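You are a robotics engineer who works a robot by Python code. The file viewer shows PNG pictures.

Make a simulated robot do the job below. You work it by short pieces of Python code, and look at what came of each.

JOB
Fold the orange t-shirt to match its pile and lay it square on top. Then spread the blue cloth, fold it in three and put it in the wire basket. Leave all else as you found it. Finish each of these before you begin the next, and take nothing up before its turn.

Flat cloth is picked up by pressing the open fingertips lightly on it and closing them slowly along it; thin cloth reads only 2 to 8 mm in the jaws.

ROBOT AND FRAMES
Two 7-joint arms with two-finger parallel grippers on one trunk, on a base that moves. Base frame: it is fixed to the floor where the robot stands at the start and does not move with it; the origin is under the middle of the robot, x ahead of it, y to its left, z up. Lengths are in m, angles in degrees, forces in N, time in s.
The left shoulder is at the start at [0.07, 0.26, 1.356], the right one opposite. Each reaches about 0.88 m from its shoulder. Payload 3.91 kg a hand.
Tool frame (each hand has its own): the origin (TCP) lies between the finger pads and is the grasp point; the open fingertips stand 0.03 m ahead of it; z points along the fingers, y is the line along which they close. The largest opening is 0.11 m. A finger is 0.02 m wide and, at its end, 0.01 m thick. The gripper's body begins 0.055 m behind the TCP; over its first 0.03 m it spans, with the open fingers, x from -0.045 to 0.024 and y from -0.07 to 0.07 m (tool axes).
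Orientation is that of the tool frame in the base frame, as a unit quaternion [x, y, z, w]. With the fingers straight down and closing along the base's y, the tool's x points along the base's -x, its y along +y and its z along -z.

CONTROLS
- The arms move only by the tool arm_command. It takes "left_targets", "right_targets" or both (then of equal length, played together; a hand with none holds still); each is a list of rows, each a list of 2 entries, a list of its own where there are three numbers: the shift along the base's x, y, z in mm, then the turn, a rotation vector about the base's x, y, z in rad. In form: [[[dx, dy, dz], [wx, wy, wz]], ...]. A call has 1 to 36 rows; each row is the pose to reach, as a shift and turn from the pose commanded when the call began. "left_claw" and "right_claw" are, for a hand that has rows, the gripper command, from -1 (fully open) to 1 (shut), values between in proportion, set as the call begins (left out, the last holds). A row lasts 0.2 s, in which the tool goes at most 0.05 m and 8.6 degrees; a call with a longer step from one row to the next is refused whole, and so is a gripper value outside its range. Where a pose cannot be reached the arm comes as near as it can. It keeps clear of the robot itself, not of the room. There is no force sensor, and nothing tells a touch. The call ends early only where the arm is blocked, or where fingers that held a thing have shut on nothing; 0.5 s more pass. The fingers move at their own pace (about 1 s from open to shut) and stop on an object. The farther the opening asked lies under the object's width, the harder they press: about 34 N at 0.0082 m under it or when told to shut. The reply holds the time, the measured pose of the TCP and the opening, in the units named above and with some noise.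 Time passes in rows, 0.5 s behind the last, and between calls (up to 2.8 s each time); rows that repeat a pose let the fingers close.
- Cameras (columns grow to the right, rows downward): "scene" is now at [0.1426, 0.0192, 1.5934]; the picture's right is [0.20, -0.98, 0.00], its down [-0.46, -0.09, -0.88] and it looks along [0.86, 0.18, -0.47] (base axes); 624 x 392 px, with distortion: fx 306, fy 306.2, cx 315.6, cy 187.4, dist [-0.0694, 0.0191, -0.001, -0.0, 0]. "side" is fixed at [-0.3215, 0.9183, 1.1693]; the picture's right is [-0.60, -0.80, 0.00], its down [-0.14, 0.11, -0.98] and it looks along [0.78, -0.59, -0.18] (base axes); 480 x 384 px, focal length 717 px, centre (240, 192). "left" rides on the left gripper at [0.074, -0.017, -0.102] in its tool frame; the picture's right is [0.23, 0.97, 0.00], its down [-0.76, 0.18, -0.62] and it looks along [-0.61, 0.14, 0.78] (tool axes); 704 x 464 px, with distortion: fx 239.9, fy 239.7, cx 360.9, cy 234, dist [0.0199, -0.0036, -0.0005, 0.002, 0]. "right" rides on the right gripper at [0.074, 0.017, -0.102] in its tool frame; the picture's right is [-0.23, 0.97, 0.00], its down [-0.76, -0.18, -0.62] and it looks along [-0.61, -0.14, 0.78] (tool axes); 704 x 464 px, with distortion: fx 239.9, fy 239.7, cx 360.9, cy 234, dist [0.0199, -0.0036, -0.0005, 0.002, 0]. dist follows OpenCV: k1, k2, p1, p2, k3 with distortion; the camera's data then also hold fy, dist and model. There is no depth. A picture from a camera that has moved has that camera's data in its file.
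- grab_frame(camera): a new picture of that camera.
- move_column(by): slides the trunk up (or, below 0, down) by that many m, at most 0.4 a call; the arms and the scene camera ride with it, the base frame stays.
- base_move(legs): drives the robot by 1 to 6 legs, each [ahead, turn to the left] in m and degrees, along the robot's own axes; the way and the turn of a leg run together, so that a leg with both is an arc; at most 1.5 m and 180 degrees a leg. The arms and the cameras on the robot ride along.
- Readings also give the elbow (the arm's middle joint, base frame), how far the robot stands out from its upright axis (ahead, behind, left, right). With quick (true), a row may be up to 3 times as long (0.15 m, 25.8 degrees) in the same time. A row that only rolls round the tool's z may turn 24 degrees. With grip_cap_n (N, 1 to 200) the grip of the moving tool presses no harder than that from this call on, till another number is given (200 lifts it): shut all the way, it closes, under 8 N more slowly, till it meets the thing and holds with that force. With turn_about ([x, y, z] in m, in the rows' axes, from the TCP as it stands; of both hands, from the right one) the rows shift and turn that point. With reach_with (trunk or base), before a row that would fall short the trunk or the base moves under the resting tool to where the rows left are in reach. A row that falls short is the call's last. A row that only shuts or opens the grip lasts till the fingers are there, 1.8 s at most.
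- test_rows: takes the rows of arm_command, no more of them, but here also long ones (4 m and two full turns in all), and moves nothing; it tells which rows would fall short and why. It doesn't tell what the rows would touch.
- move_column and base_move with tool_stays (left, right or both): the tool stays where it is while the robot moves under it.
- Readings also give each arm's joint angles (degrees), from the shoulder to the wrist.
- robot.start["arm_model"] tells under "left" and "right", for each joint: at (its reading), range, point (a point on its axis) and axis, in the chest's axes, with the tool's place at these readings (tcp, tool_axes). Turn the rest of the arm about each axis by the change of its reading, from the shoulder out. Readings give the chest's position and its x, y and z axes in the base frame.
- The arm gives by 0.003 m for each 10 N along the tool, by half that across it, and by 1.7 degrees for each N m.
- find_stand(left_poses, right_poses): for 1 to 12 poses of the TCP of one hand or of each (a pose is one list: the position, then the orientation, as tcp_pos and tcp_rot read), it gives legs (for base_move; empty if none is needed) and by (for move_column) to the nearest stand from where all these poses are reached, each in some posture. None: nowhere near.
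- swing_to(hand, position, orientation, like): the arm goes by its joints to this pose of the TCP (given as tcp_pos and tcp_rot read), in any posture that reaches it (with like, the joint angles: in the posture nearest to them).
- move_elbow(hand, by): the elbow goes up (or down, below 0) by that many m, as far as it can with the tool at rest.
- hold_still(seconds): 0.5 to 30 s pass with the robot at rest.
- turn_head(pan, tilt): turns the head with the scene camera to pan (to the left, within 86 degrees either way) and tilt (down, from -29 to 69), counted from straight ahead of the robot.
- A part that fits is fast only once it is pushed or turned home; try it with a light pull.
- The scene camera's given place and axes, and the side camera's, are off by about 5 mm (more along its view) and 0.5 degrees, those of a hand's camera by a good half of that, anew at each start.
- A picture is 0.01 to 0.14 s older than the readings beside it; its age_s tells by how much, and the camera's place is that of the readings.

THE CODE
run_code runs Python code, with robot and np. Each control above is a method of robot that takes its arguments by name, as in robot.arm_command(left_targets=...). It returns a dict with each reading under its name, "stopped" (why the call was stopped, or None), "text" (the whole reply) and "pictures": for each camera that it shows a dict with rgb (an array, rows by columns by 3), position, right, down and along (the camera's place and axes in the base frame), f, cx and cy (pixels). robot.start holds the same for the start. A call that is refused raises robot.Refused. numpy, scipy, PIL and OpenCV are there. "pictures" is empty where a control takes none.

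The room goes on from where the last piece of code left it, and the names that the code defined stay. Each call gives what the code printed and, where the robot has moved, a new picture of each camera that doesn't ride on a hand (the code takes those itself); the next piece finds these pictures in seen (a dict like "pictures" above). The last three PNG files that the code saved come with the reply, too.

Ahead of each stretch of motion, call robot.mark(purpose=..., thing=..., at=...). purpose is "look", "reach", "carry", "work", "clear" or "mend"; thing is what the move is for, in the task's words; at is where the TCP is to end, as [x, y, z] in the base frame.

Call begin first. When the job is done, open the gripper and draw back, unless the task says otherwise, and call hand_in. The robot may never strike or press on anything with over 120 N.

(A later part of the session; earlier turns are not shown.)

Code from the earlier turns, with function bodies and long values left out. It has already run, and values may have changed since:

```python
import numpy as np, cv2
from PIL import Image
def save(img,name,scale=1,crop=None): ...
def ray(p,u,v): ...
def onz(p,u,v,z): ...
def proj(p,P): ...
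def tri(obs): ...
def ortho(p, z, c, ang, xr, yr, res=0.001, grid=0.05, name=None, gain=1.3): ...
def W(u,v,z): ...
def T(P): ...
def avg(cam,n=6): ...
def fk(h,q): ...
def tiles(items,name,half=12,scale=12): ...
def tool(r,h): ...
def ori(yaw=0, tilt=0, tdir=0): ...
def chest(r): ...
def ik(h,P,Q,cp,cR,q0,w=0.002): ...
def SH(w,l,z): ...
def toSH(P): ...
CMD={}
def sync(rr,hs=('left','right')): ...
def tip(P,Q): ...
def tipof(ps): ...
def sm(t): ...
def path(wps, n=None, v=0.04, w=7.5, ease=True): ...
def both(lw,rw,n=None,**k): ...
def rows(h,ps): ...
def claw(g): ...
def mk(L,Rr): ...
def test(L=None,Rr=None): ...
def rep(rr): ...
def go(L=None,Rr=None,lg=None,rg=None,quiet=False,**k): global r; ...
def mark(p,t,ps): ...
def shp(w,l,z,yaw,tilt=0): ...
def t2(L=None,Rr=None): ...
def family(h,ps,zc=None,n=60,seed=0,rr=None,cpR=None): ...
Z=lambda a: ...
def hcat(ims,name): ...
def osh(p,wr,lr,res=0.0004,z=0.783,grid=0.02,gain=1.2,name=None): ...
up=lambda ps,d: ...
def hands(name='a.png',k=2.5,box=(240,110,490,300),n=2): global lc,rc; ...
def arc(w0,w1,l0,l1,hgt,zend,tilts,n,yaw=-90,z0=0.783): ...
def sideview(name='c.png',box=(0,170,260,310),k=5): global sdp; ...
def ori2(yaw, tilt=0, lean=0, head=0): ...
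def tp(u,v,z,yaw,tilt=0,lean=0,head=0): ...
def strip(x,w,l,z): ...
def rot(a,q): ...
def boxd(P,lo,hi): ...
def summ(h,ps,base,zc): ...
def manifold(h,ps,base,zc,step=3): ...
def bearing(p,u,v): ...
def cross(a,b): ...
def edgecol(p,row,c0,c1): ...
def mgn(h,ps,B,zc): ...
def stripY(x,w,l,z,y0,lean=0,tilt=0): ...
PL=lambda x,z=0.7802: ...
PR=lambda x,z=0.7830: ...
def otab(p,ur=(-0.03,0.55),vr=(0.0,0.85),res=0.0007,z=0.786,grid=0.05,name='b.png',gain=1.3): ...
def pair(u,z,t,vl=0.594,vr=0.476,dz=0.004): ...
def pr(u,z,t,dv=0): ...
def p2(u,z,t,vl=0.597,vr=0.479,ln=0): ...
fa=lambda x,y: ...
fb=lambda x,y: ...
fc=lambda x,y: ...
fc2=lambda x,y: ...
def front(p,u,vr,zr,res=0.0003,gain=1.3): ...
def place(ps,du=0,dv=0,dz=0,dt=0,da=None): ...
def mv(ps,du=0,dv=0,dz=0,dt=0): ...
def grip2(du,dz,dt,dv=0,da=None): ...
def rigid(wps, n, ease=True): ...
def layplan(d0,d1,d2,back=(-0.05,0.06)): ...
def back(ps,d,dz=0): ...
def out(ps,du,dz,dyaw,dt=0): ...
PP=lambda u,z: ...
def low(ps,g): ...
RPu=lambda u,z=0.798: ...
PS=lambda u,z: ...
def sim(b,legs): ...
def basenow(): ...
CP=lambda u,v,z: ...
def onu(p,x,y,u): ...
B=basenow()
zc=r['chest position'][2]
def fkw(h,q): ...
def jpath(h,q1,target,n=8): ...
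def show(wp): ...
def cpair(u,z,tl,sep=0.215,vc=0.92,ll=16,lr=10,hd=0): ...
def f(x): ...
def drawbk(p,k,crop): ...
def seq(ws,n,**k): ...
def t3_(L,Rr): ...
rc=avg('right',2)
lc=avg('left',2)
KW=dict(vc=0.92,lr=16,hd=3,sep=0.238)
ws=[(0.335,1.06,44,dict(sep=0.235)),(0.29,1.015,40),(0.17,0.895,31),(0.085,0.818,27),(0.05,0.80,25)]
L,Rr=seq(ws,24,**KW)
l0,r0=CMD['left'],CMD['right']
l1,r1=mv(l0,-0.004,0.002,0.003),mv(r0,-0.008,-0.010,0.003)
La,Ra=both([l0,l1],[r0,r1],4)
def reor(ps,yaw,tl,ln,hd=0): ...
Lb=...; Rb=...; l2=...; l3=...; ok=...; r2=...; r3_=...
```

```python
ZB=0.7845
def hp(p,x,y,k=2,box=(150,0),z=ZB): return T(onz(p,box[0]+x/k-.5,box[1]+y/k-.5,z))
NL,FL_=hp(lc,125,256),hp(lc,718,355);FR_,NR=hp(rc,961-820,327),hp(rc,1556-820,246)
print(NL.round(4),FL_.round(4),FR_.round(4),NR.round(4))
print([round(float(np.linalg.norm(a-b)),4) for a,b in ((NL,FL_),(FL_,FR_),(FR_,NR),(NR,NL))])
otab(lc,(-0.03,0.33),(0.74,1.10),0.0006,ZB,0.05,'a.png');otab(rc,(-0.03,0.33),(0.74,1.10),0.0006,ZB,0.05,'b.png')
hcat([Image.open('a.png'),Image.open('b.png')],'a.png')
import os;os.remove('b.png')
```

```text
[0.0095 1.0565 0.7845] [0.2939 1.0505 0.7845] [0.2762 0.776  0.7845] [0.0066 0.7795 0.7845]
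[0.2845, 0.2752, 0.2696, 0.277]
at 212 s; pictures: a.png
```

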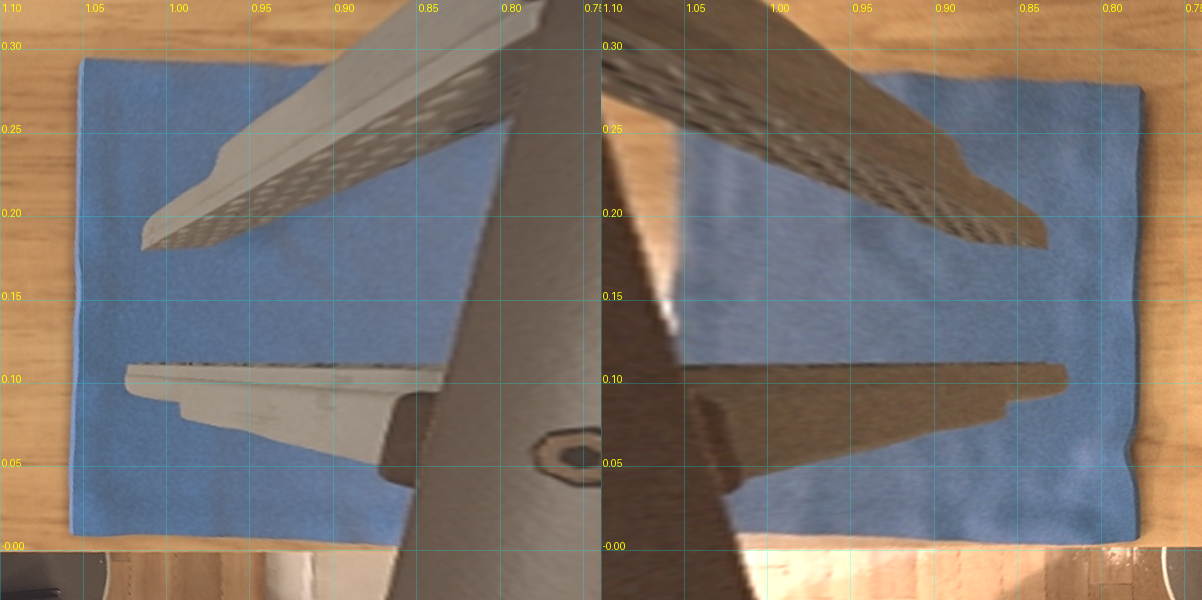

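```python
HD=-2;VL,VR=1.019,0.808
def fp(ul,ur,z,tl,ln=0):
    dv=lambda u:(0.27-u)*0.017
    return tp(ul,VL+dv(ul),z,-90,tl,ln,HD),tp(ur,VR+dv(ur),z,90,tl,-ln,HD)
def run2(P_,n=None,**k): return both([CMD['left']]+[a for a,b in P_],[CMD['right']]+[b for a,b in P_],n,**k)
eL,eR=0.290,0.279
pre=fp(eL-0.023,eR-0.023,0.805,0)
plan=[fp(eL-0.04,eR-0.04,0.845,2,4),pre,fp(eL-0.036,eR-0.036,0.783,0),fp(eL-0.08,eR-0.08,0.835,15),fp(0.155,0.148,0.797,35),fp(0.11,0.105,0.83,25,5),fp(0.035,0.03,0.82,3,5),fp(0.045,0.04,0.783,0),fp(0.09,0.085,0.84,-12),fp(0.15,0.145,0.805,-30),fp(0.19,0.185,0.83,-25)]
L,Rr=run2(plan,36);t3_(L,Rr)
for p in plan[3:]: print(T(tipof(p[0])).round(2),mgn('left',p[0],B,zc),mgn('right',p[1],B,zc))
```

```text
every row is in reach ... 
[0.21 1.02 0.84] (16, 27, 1.1) (12, 23, 0.58)
[0.15 1.02 0.8 ] (35, 35, 1.06) (24, 13, 0.51)
[0.11 1.02 0.83] (24, 22, 1.09) (1, 8, 0.5)
[0.04 1.02 0.82] (5, 19, 1.08) (-1, 21, 0.59)
[0.04 1.02 0.78] (7, 23, 1.11) (3, 20, 0.56)
[0.09 1.02 0.84] (-1, 21, 1.16) (-1, 24, 0.58)
[0.15 1.02 0.8 ] (-1, 16, 1.11) (-1, 22, 0.64)
[0.19 1.02 0.83] (-1, 16, 1.11) (-1, 21, 0.64)
at 212 s; pictures: scene, side
```

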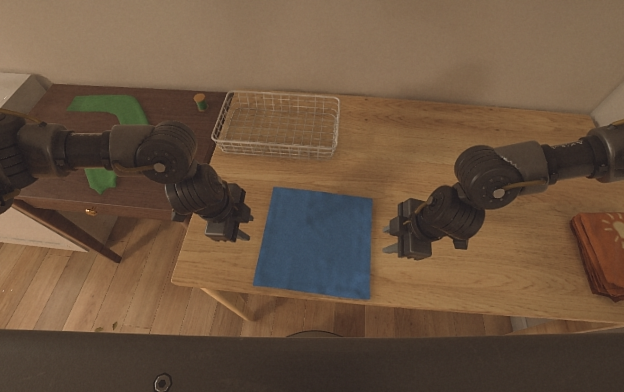

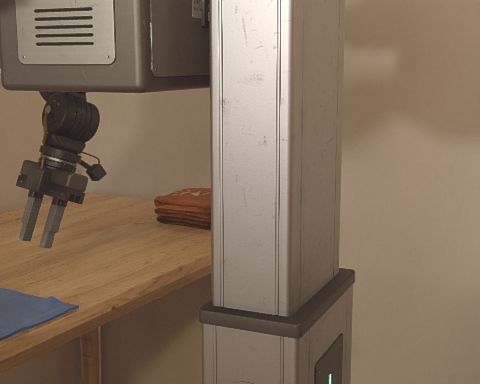

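```python
pre=fp(eL-0.023,eR-0.023,0.800,0)
L,Rr=run2([fp(eL-0.045,eR-0.045,0.842,2,4),pre])
if t3_(L,Rr):
    mark('reach','far edge of the blue cloth',pre[0]);go(L,Rr,lg=0.034,rg=0.034)
    hands('a.png',3,(240,90,490,290))
    hcat([otab(lc,(0.2,0.32),(0.96,1.08),0.0002,ZB,0.01,'b.png') or Image.open('b.png').copy(),otab(rc,(0.2,0.32),(0.75,0.87),0.0002,ZB,0.01,'b.png') or Image.open('b.png').copy()],'b.png')
```

```text
every row is in reach ... 
left tipT [0.2662 1.0191 0.8009] err mm [-0.9 -0.   0.9] deg 0.2 grip 0.0331 q [71.5, 4.1, -104.4, 57.8, -67.0, -7.7, 47.3] elbT [0.12 1.18 1.19]
right tipT [0.2553 0.8084 0.8007] err mm [-0.8  0.   0.7] deg 0.3 grip 0.0331 q [78.0, 9.3, -119.1, 74.5, -56.9, -3.6, 74.5] elbT [0.18 0.63 1.23]
t 213.4 chest z 1.3193 stopped None
at 213 s; pictures: scene, side, a.png, b.png
```

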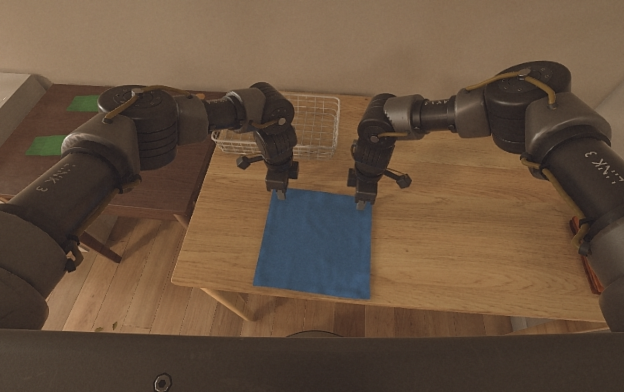

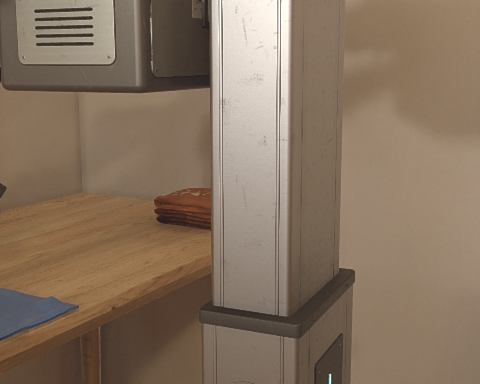

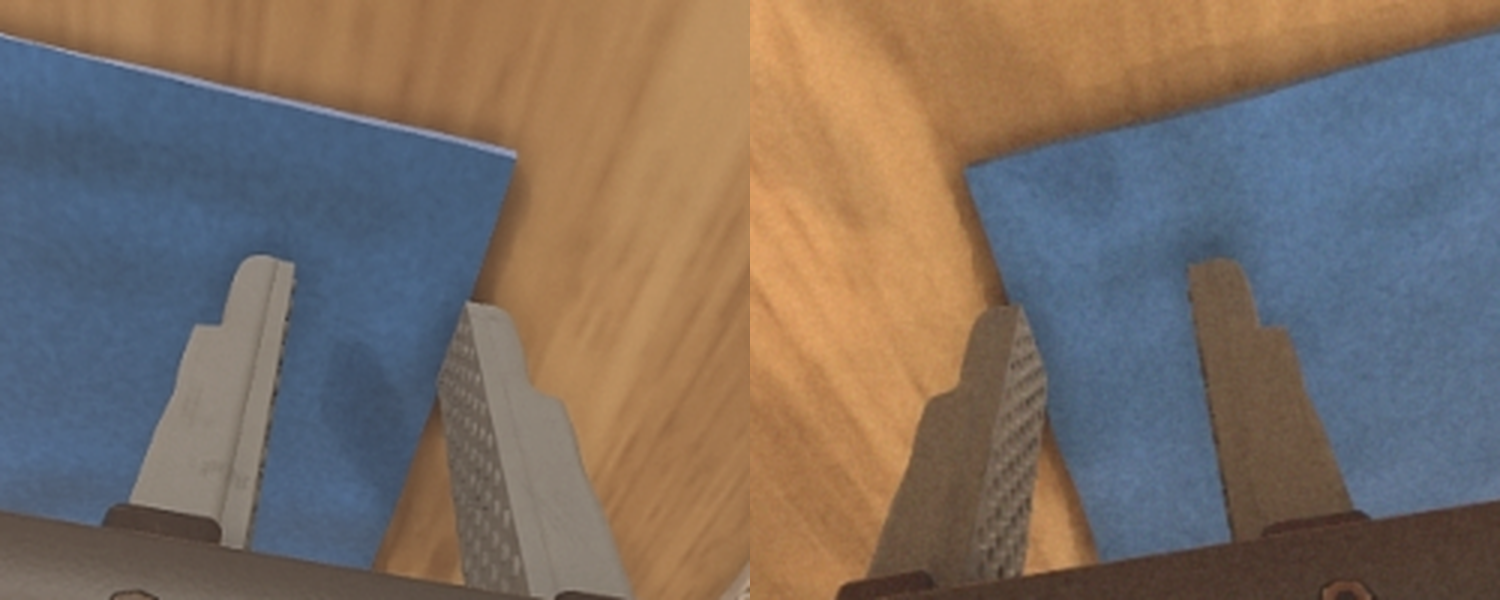

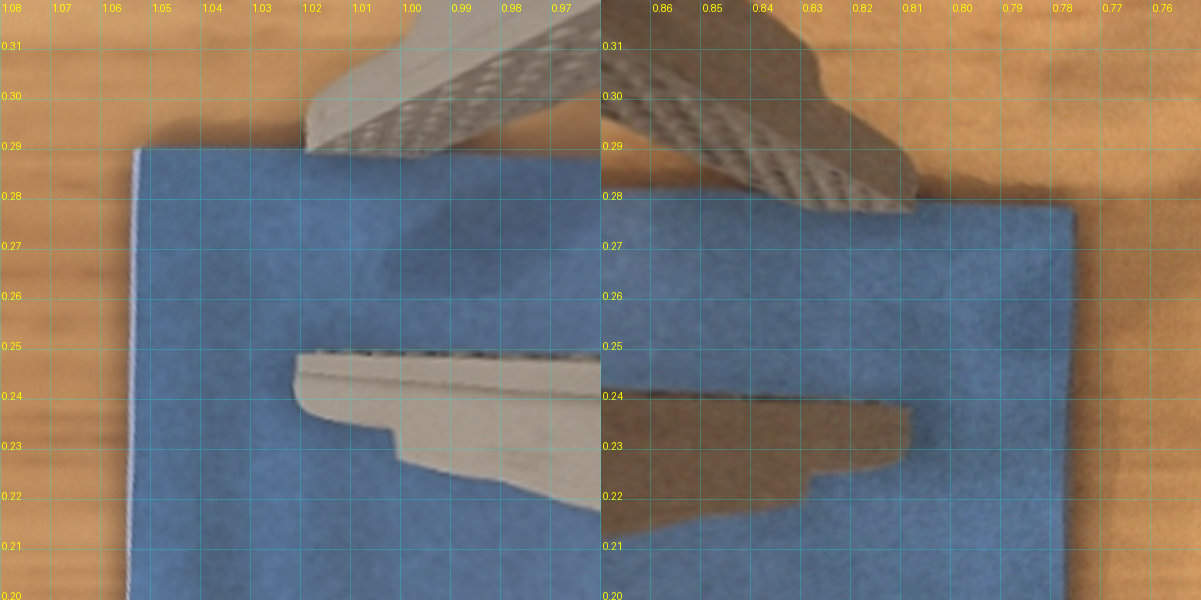

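```python
dn=fp(0.2675,0.2572,0.7815,0)
L,Rr=run2([dn],2);go(L,Rr)
cl_=fp(0.2675-0.013,0.2572-0.013,0.7815,0)
L,Rr=run2([cl_],7,ease=False);L=[dn[0]]+L+[L[-1]];Rr=[dn[1]]+Rr+[Rr[-1]]
go(L,Rr,lg=0,rg=0,grip_cap_n=7)
hands('a.png',3,(240,90,490,290))
```

```text
left tipT [0.267  1.0191 0.7836] err mm [-0.6 -0.   2.1] deg 0.2 grip 0.0328 q [69.8, 2.8, -105.4, 53.9, -65.1, -7.3, 45.0] elbT [0.12 1.17 1.18]
right tipT [0.2562 0.8081 0.7838] err mm [-1.  -0.3  2.3] deg 0.3 grip 0.0331 q [76.0, 8.4, -119.7, 71.2, -55.6, -3.5, 72.6] elbT [0.18 0.63 1.21]
t 214.1 chest z 1.3195 stopped None
left tipT [0.2546 1.0188 0.7835] err mm [-0.  -0.5  2. ] deg 0.3 grip 0.0046 q [70.2, 4.3, -106.5, 59.2, -64.7, -8.3, 48.5] elbT [0.12 1.18 1.18]
right tipT [0.2452 0.8088 0.7835] err mm [0.9 0.3 2. ] deg 0.2 grip 0.0049 q [75.8, 9.1, -119.2, 74.2, -56.0, -5.5, 74.3] elbT [0.18 0.63 1.21]
t 218.2 chest z 1.3192 stopped None
at 218 s; pictures: scene, side, a.png
```

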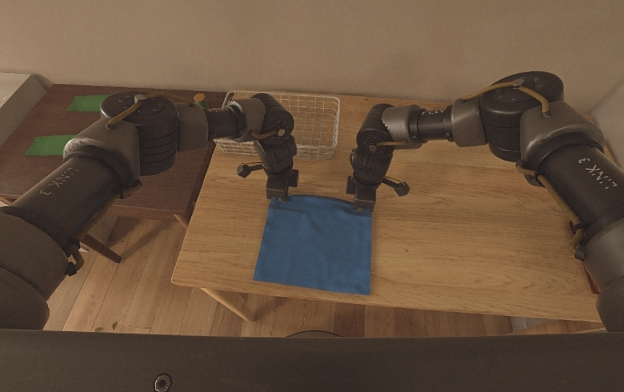

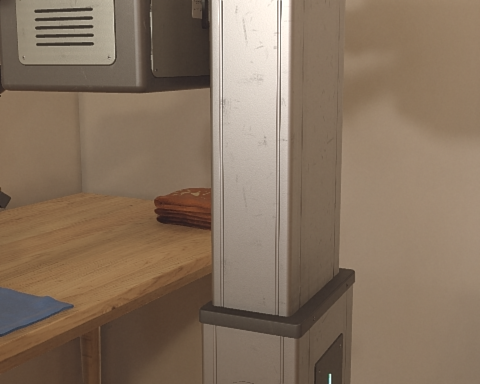

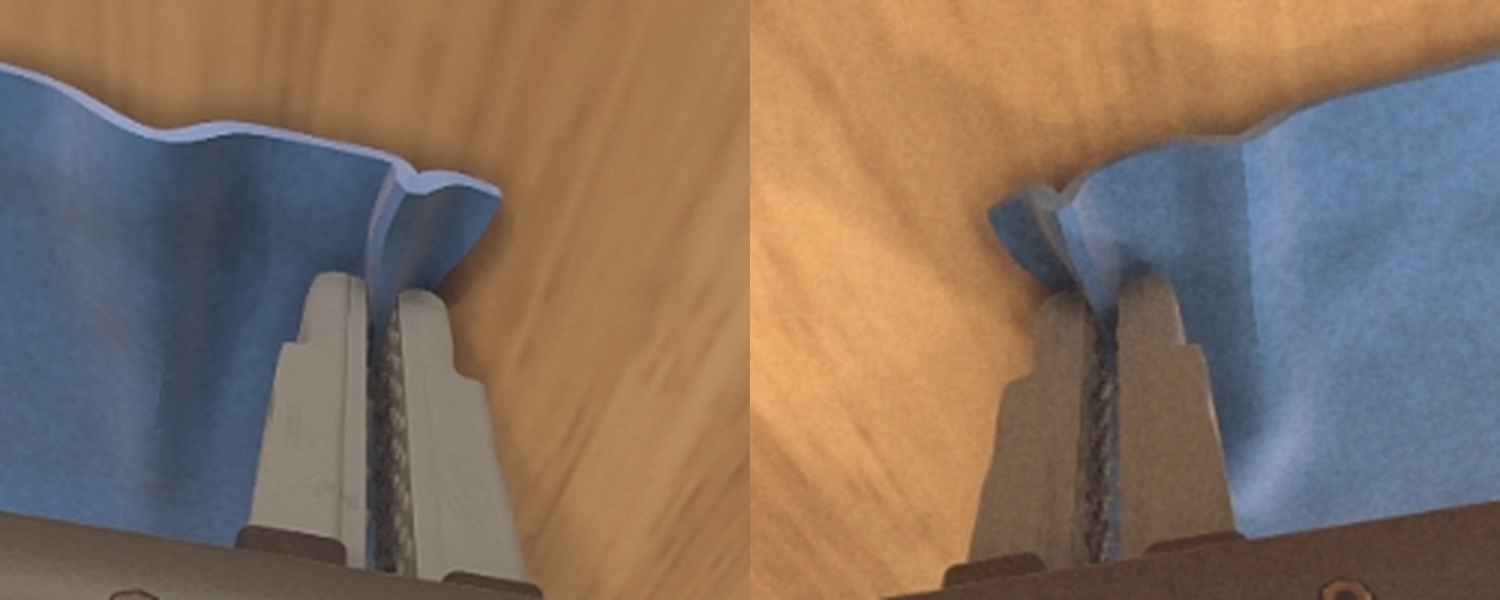

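```python
sc=avg('scene',4);otab(sc,(-0.05,0.35),(0.70,1.14),0.0005,0.785,0.02,'b.png')
```

```text
at 218 s; pictures: b.png
```

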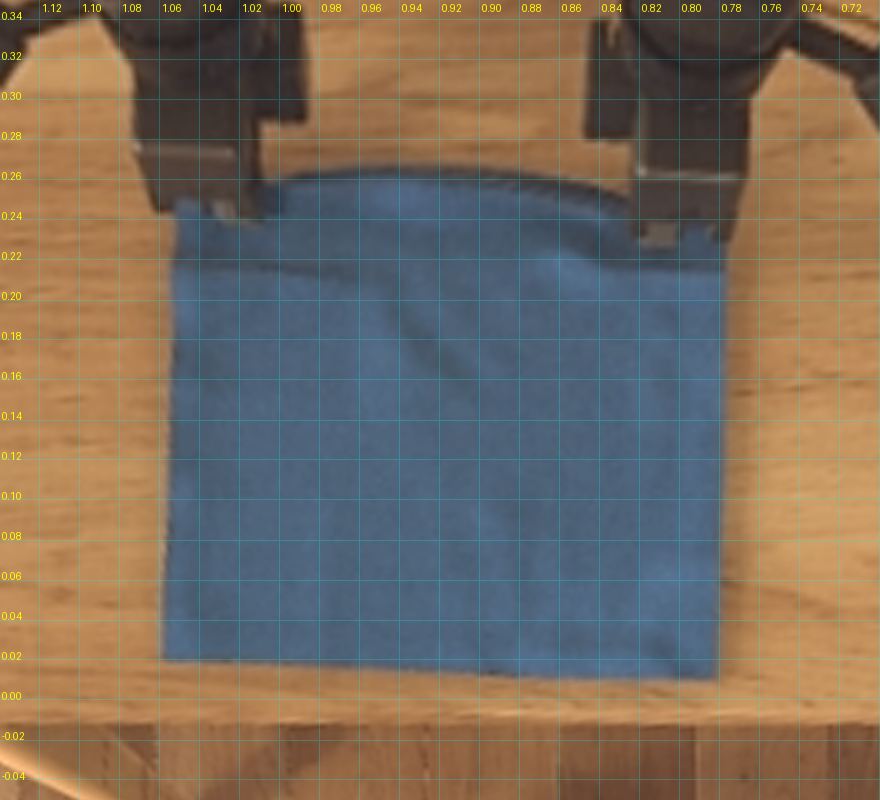

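```python
def f2(u,z,tl,ln=0,d=0.010): return fp(u,u-d,z,tl,ln)
pl=[f2(0.251,0.810,4),f2(0.221,0.834,14),f2(0.189,0.823,26),f2(0.169,0.799,35)]
L,Rr=run2(pl,13)
if t3_(L,Rr):
    mark('work','fold the far third of the blue cloth',L[-1]);go(L,Rr,lg=0,rg=0,grip_cap_n=15)
    hands('a.png',2,(170,20,570,290))
    sc=avg('scene',4);otab(sc,(-0.05,0.35),(0.70,1.14),0.0005,0.785,0.02,'b.png')
    sd=avg('side',3);save(np.clip(sd['rgb']*1.4,0,255).astype(np.uint8),'s.png',5,(0,220,160,370))
```

```text
every row is in reach ... 
left tipT [0.1687 1.0206 0.7995] err mm [-0.3 -0.2  0.5] deg 0.3 grip 0.0041 q [64.5, 16.9, -116.5, 106.5, -49.5, -66.6, 69.4] elbT [0.08 1.26 1.15]
right tipT [0.1585 0.8103 0.7995] err mm [-0.5  0.3  0.5] deg 0.2 grip 0.0041 q [71.0, -2.4, -132.7, 105.7, -79.4, -59.1, 131.8] elbT [0.16 0.7  1.18]
t 221.3 chest z 1.3194 stopped None
at 221 s; pictures: scene, side, a.png, b.png, s.png
```

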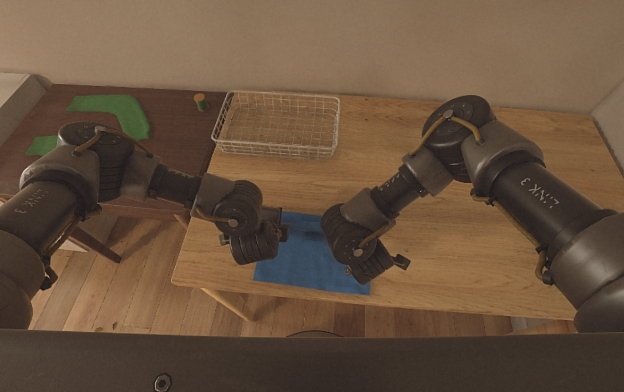

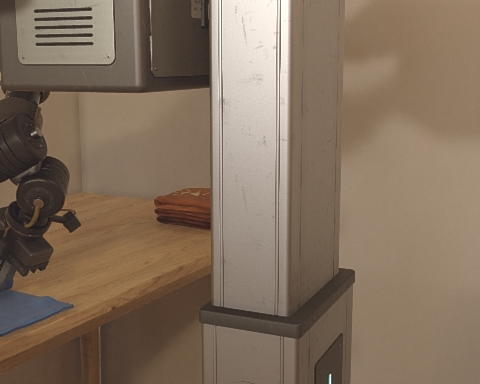

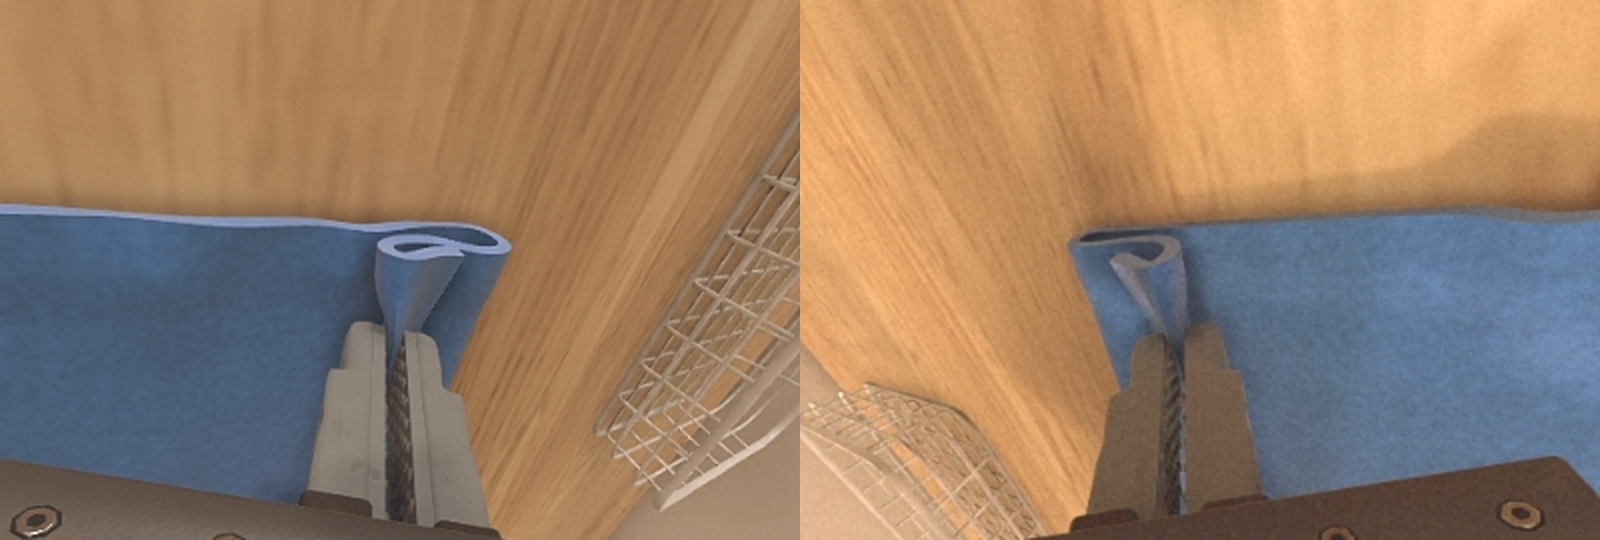

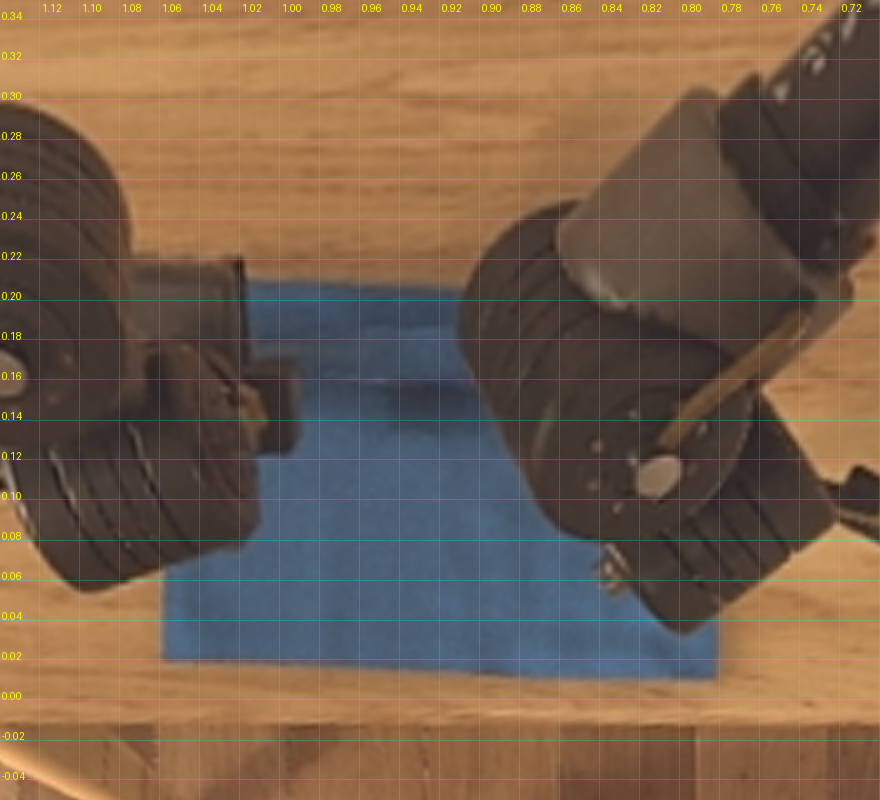

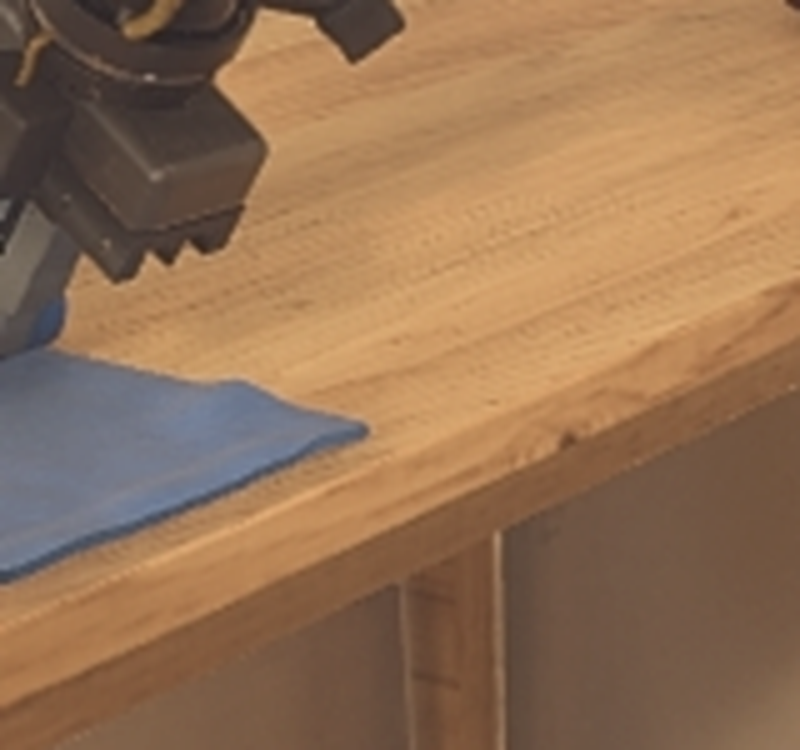

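```python
La,Ra=run2([f2(0.163,0.802,29)],4)
pl=[f2(0.138,0.799,17),f2(0.108,0.7965,7),f2(0.078,0.799,2),fp(0.047,0.038,0.800,0)]
Lb,Rb=both([La[-1]]+[a for a,b in pl],[Ra[-1]]+[b for a,b in pl],12)
if t3_(La+Lb,Ra+Rb):
    mark('reach','near edge of the blue cloth',Lb[-1]);go(La+Lb,Ra+Rb,lg=0.034,rg=0.034)
    hands('a.png',2,(170,20,570,290))
    sc=avg('scene',4);otab(sc,(-0.05,0.35),(0.70,1.14),0.0005,0.785,0.02,'b.png')
```

```text
every row is in reach ... 
left tipT [0.0467 1.0231 0.8003] err mm [-0.3  0.4  0.3] deg 0.1 grip 0.0342 q [69.1, 13.8, -114.3, 111.3, -69.4, -29.4, 89.2] elbT [0.1  1.24 1.17]
right tipT [0.0369 0.8123 0.8002] err mm [-1.1  0.3  0.2] deg 0.1 grip 0.0342 q [72.8, 7.3, -123.0, 114.5, -63.9, -29.7, 112.6] elbT [0.17 0.64 1.19]
t 225.0 chest z 1.3191 stopped None
at 225 s; pictures: scene, side, a.png, b.png
```

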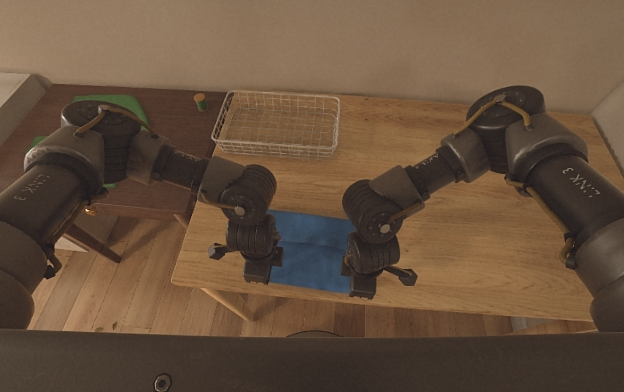

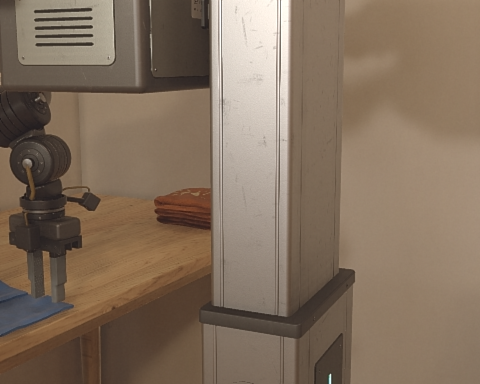

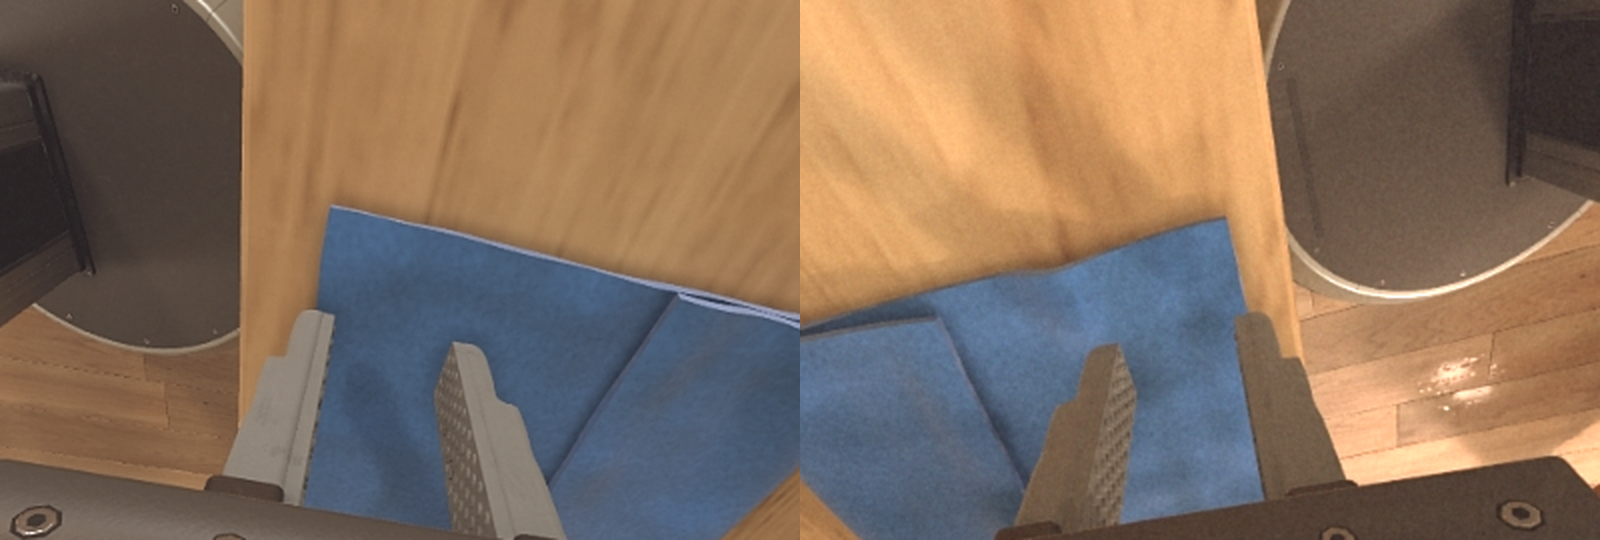

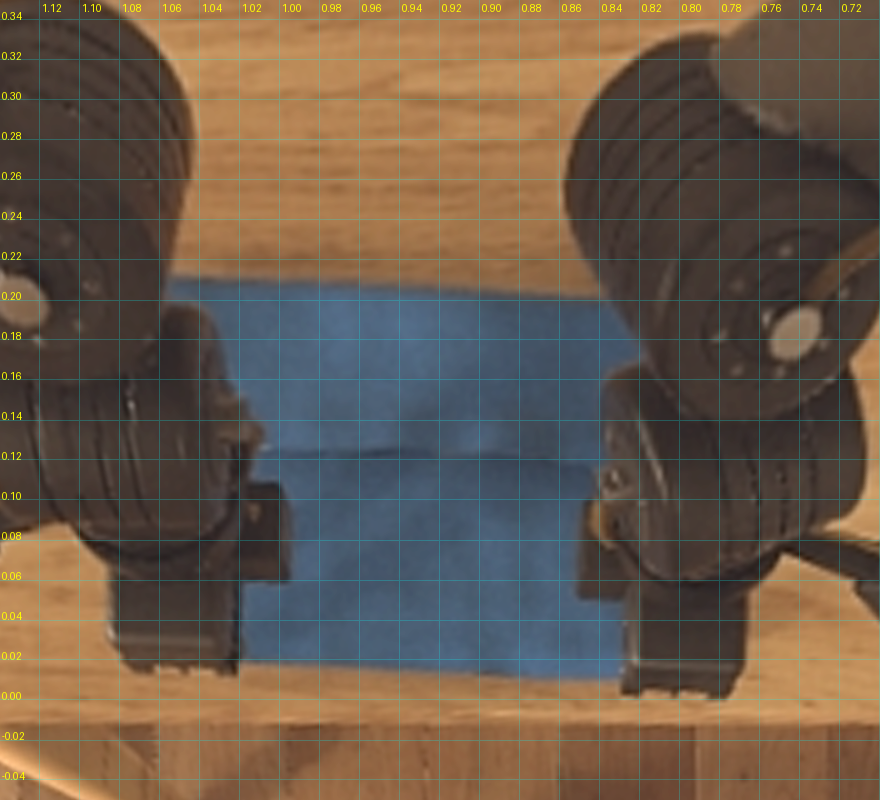

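```python
def two(ur,vl,vr,z=ZB,res=0.0003,g=0.01,name='b.png'):
    otab(lc,ur,vl,res,z,g,name);a=Image.open(name).copy();otab(rc,ur,vr,res,z,g,name,1.5);b=Image.open(name).copy();hcat([a,b],name)
lc=avg('left',4);rc=avg('right',4)
two((-0.01,0.24),(0.94,1.09),(0.75,0.90),0.786,0.00028)
```

```text
at 225 s; pictures: b.png
```

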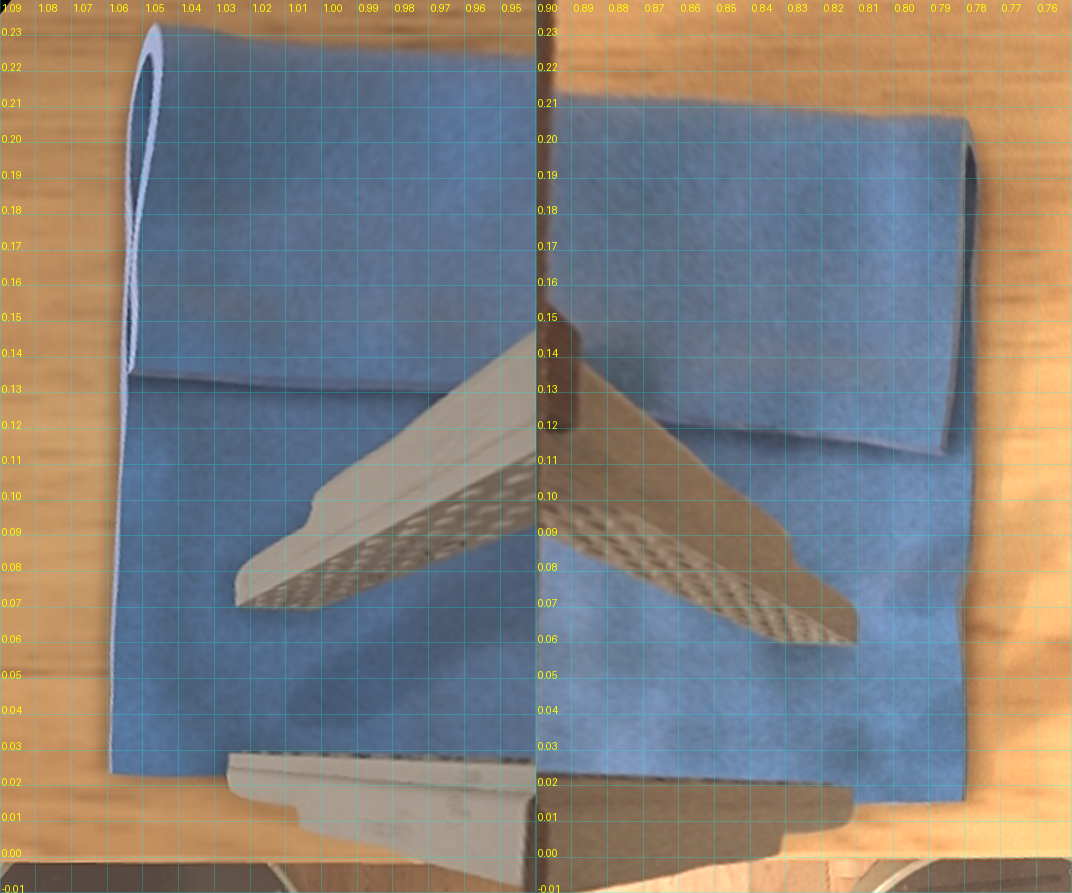

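```python
dn=fp(0.047,0.039,0.7817,0)
mark('reach','near edge of the blue cloth',dn[0])
L,Rr=run2([dn],2);go(L,Rr)
cl_=fp(0.047+0.0135,0.039+0.0135,0.7817,0)
L,Rr=run2([cl_],7,ease=False);L=L+[L[-1]];Rr=Rr+[Rr[-1]]
go(L,Rr,lg=0,rg=0,grip_cap_n=7)
hands('a.png',2,(170,20,570,290));two((-0.01,0.24),(0.94,1.09),(0.75,0.90),0.786,0.00028)
```

```text
left tipT [0.0468 1.0227 0.7835] err mm [-0.3 -0.   1.8] deg 0.2 grip 0.0342 q [67.2, 13.8, -114.8, 108.3, -67.5, -30.5, 85.9] elbT [0.1  1.24 1.16]
right tipT [0.0383 0.8117 0.7835] err mm [-0.7 -0.3  1.8] deg 0.0 grip 0.0342 q [70.8, 7.6, -123.5, 111.5, -62.3, -30.5, 109.2] elbT [0.16 0.64 1.18]
t 225.8 chest z 1.3194 stopped None
left tipT [0.0596 1.0223 0.7835] err mm [-1.  -0.4  1.8] deg 0.2 grip 0.0041 q [67.6, 13.7, -114.2, 106.1, -67.2, -29.0, 83.8] elbT [0.1  1.24 1.16]
right tipT [0.0512 0.8121 0.7833] err mm [-1.3  0.4  1.6] deg 0.2 grip 0.0064 q [71.3, 8.5, -122.9, 109.8, -61.5, -29.0, 106.3] elbT [0.17 0.63 1.18]
t 228.0 chest z 1.3191 stopped None
at 228 s; pictures: scene, side, a.png, b.png
```

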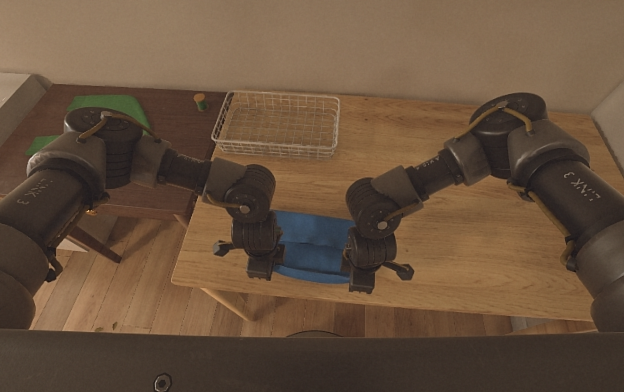

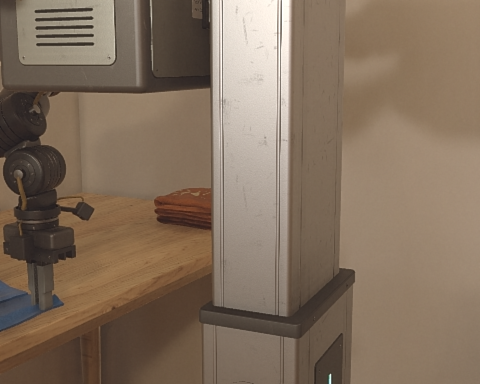

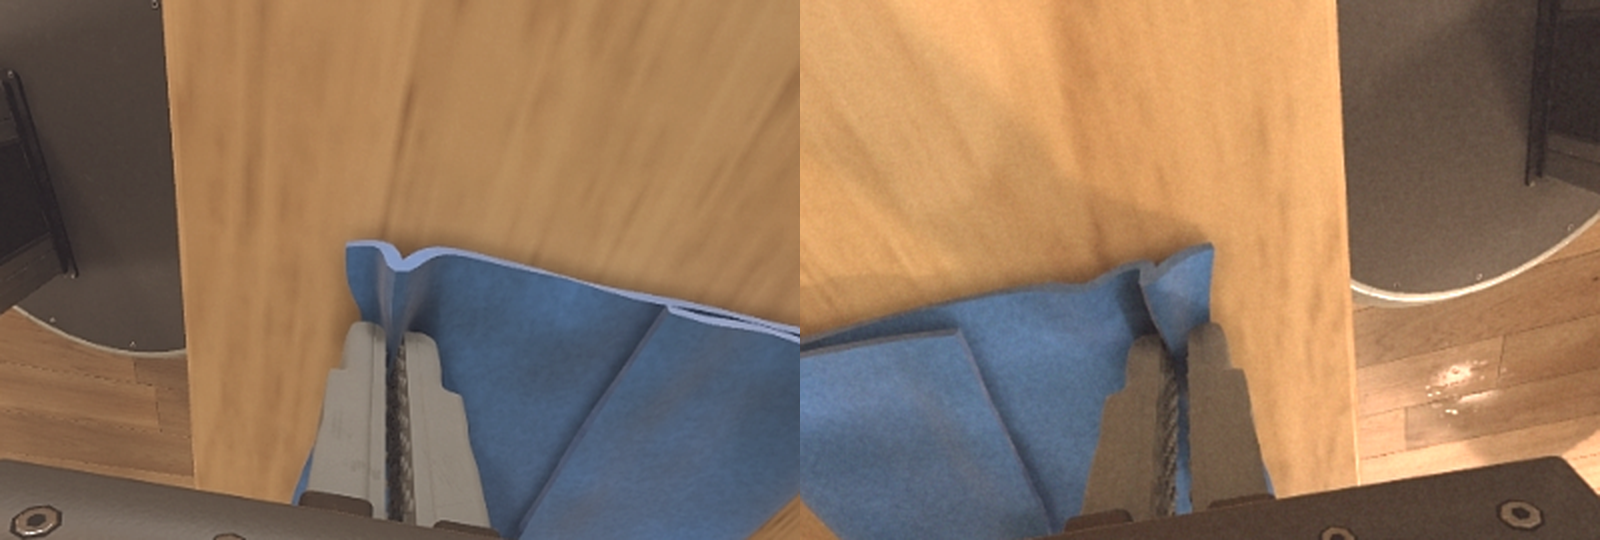

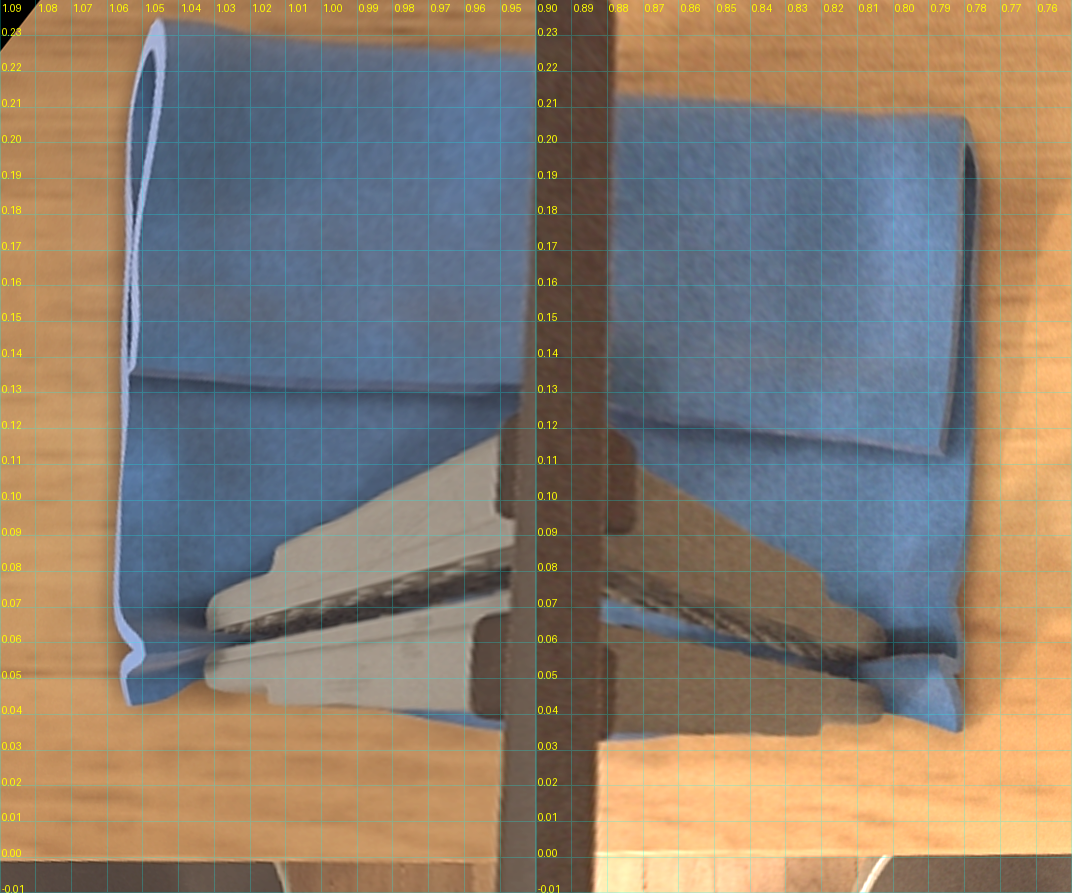

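```python
pl=[f2(0.064,0.811,-4,d=0.008),f2(0.103,0.838,-13,d=0.009),f2(0.143,0.827,-24,d=0.011),f2(0.167,0.805,-31,d=0.012)]
L,Rr=run2(pl,14)
nx=[f2(0.173,0.808,-26,d=0.012),f2(0.20,0.806,-15,d=0.012),f2(0.23,0.803,-6,d=0.012),f2(0.255,0.815,0,d=0.012)]
L2,R2=both([L[-1]]+[a for a,b in nx],[Rr[-1]]+[b for a,b in nx],10)
if t3_(L+L2,Rr+R2):
    mark('work','fold the near third of the blue cloth',L[-1]);go(L,Rr,lg=0,rg=0,grip_cap_n=15)
    hands('a.png',2,(170,20,570,290))
    sc=avg('scene',4);otab(sc,(-0.05,0.35),(0.70,1.14),0.0005,0.785,0.02,'b.png')
```

```text
every row is in reach ... 
left tipT [0.1668 1.0203 0.8053] err mm [-0.3 -0.4  0.4] deg 0.2 grip 0.0041 q [72.8, -10.5, -132.1, 37.2, -75.2, 40.5, 41.3] elbT [0.12 1.09 1.19]
right tipT [0.1548 0.8103 0.8054] err mm [-0.2  0.3  0.4] deg 0.1 grip 0.0041 q [75.6, 4.2, -123.2, 63.2, -64.3, 30.6, 68.0] elbT [0.17 0.66 1.21]
t 231.8 chest z 1.3191 stopped None
at 232 s; pictures: scene, side, a.png, b.png
```

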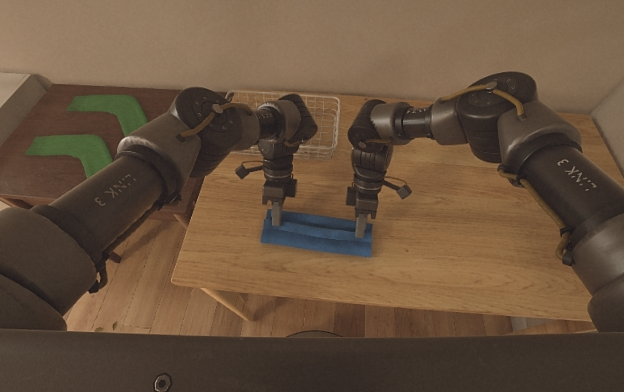

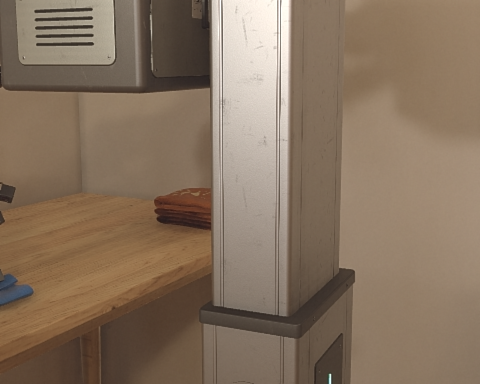

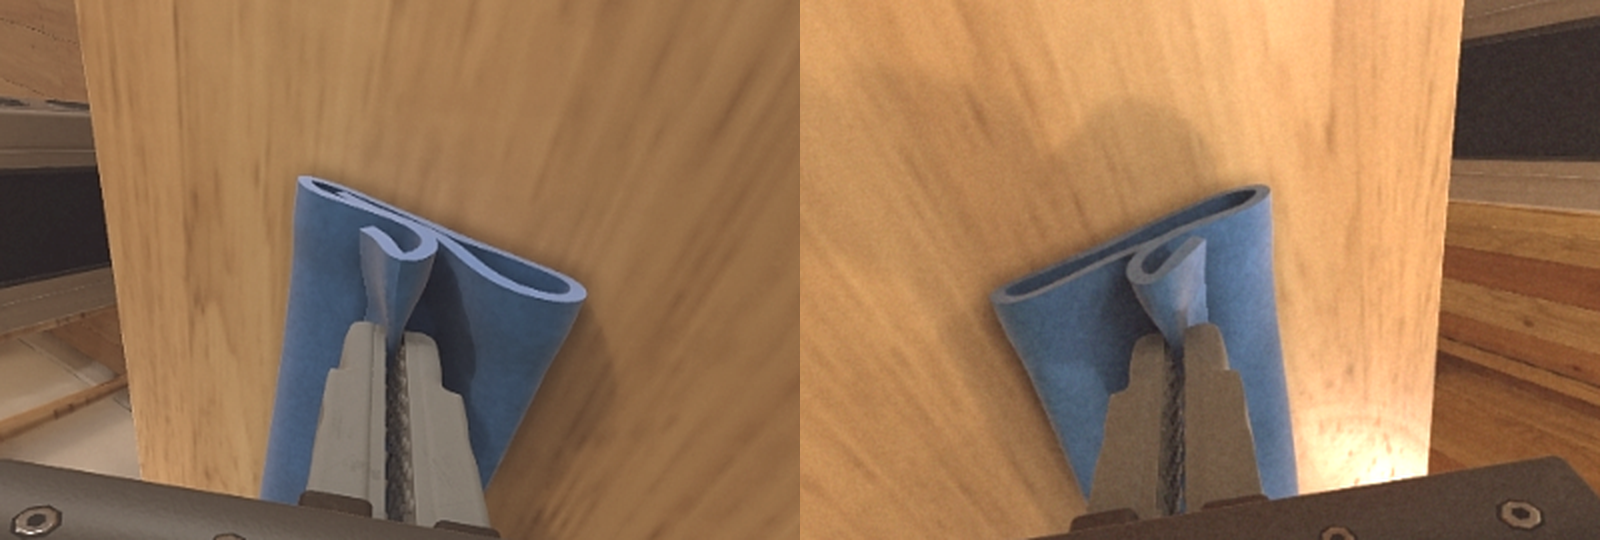

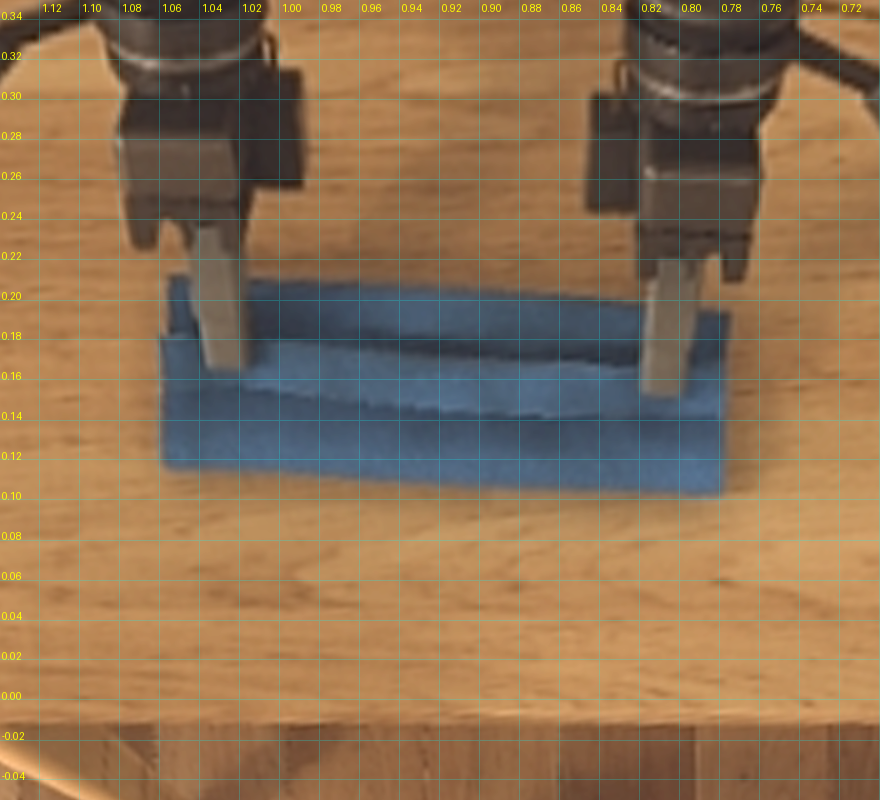

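```python
La,Ra=run2([f2(0.173,0.811,-21,d=0.012)],4)
nx=[f2(0.198,0.806,-8,d=0.013),f2(0.226,0.804,-1,d=0.014),f2(0.247,0.812,2,d=0.014),f2(0.252,0.845,3,d=0.014)]
Lb,Rb=both([La[-1]]+[a for a,b in nx],[Ra[-1]]+[b for a,b in nx],10)
if t3_(La+Lb,Ra+Rb):
    mark('clear','blue cloth',Lb[-1]);go(La+Lb,Ra+Rb,lg=0.034,rg=0.034)
    hands('a.png',2,(60,20,640,300))
    sc=avg('scene',6);otab(sc,(0.03,0.30),(0.72,1.12),0.0004,0.79,0.02,'b.png',1.6)
```

```text
every row is in reach ... 
left tipT [0.2515 1.0198 0.8451] err mm [-0.5  0.6  0.1] deg 0.2 grip 0.0342 q [80.8, 7.7, -113.7, 76.7, -62.2, -6.0, 62.8] elbT [0.13 1.2  1.25]
right tipT [0.2376 0.8088 0.8453] err mm [-0.3  0.2  0.3] deg 0.1 grip 0.0342 q [83.6, 11.6, -119.1, 88.2, -59.0, -8.2, 84.0] elbT [0.19 0.61 1.26]
t 235.0 chest z 1.3199 stopped None
at 235 s; pictures: scene, side, b.png
```

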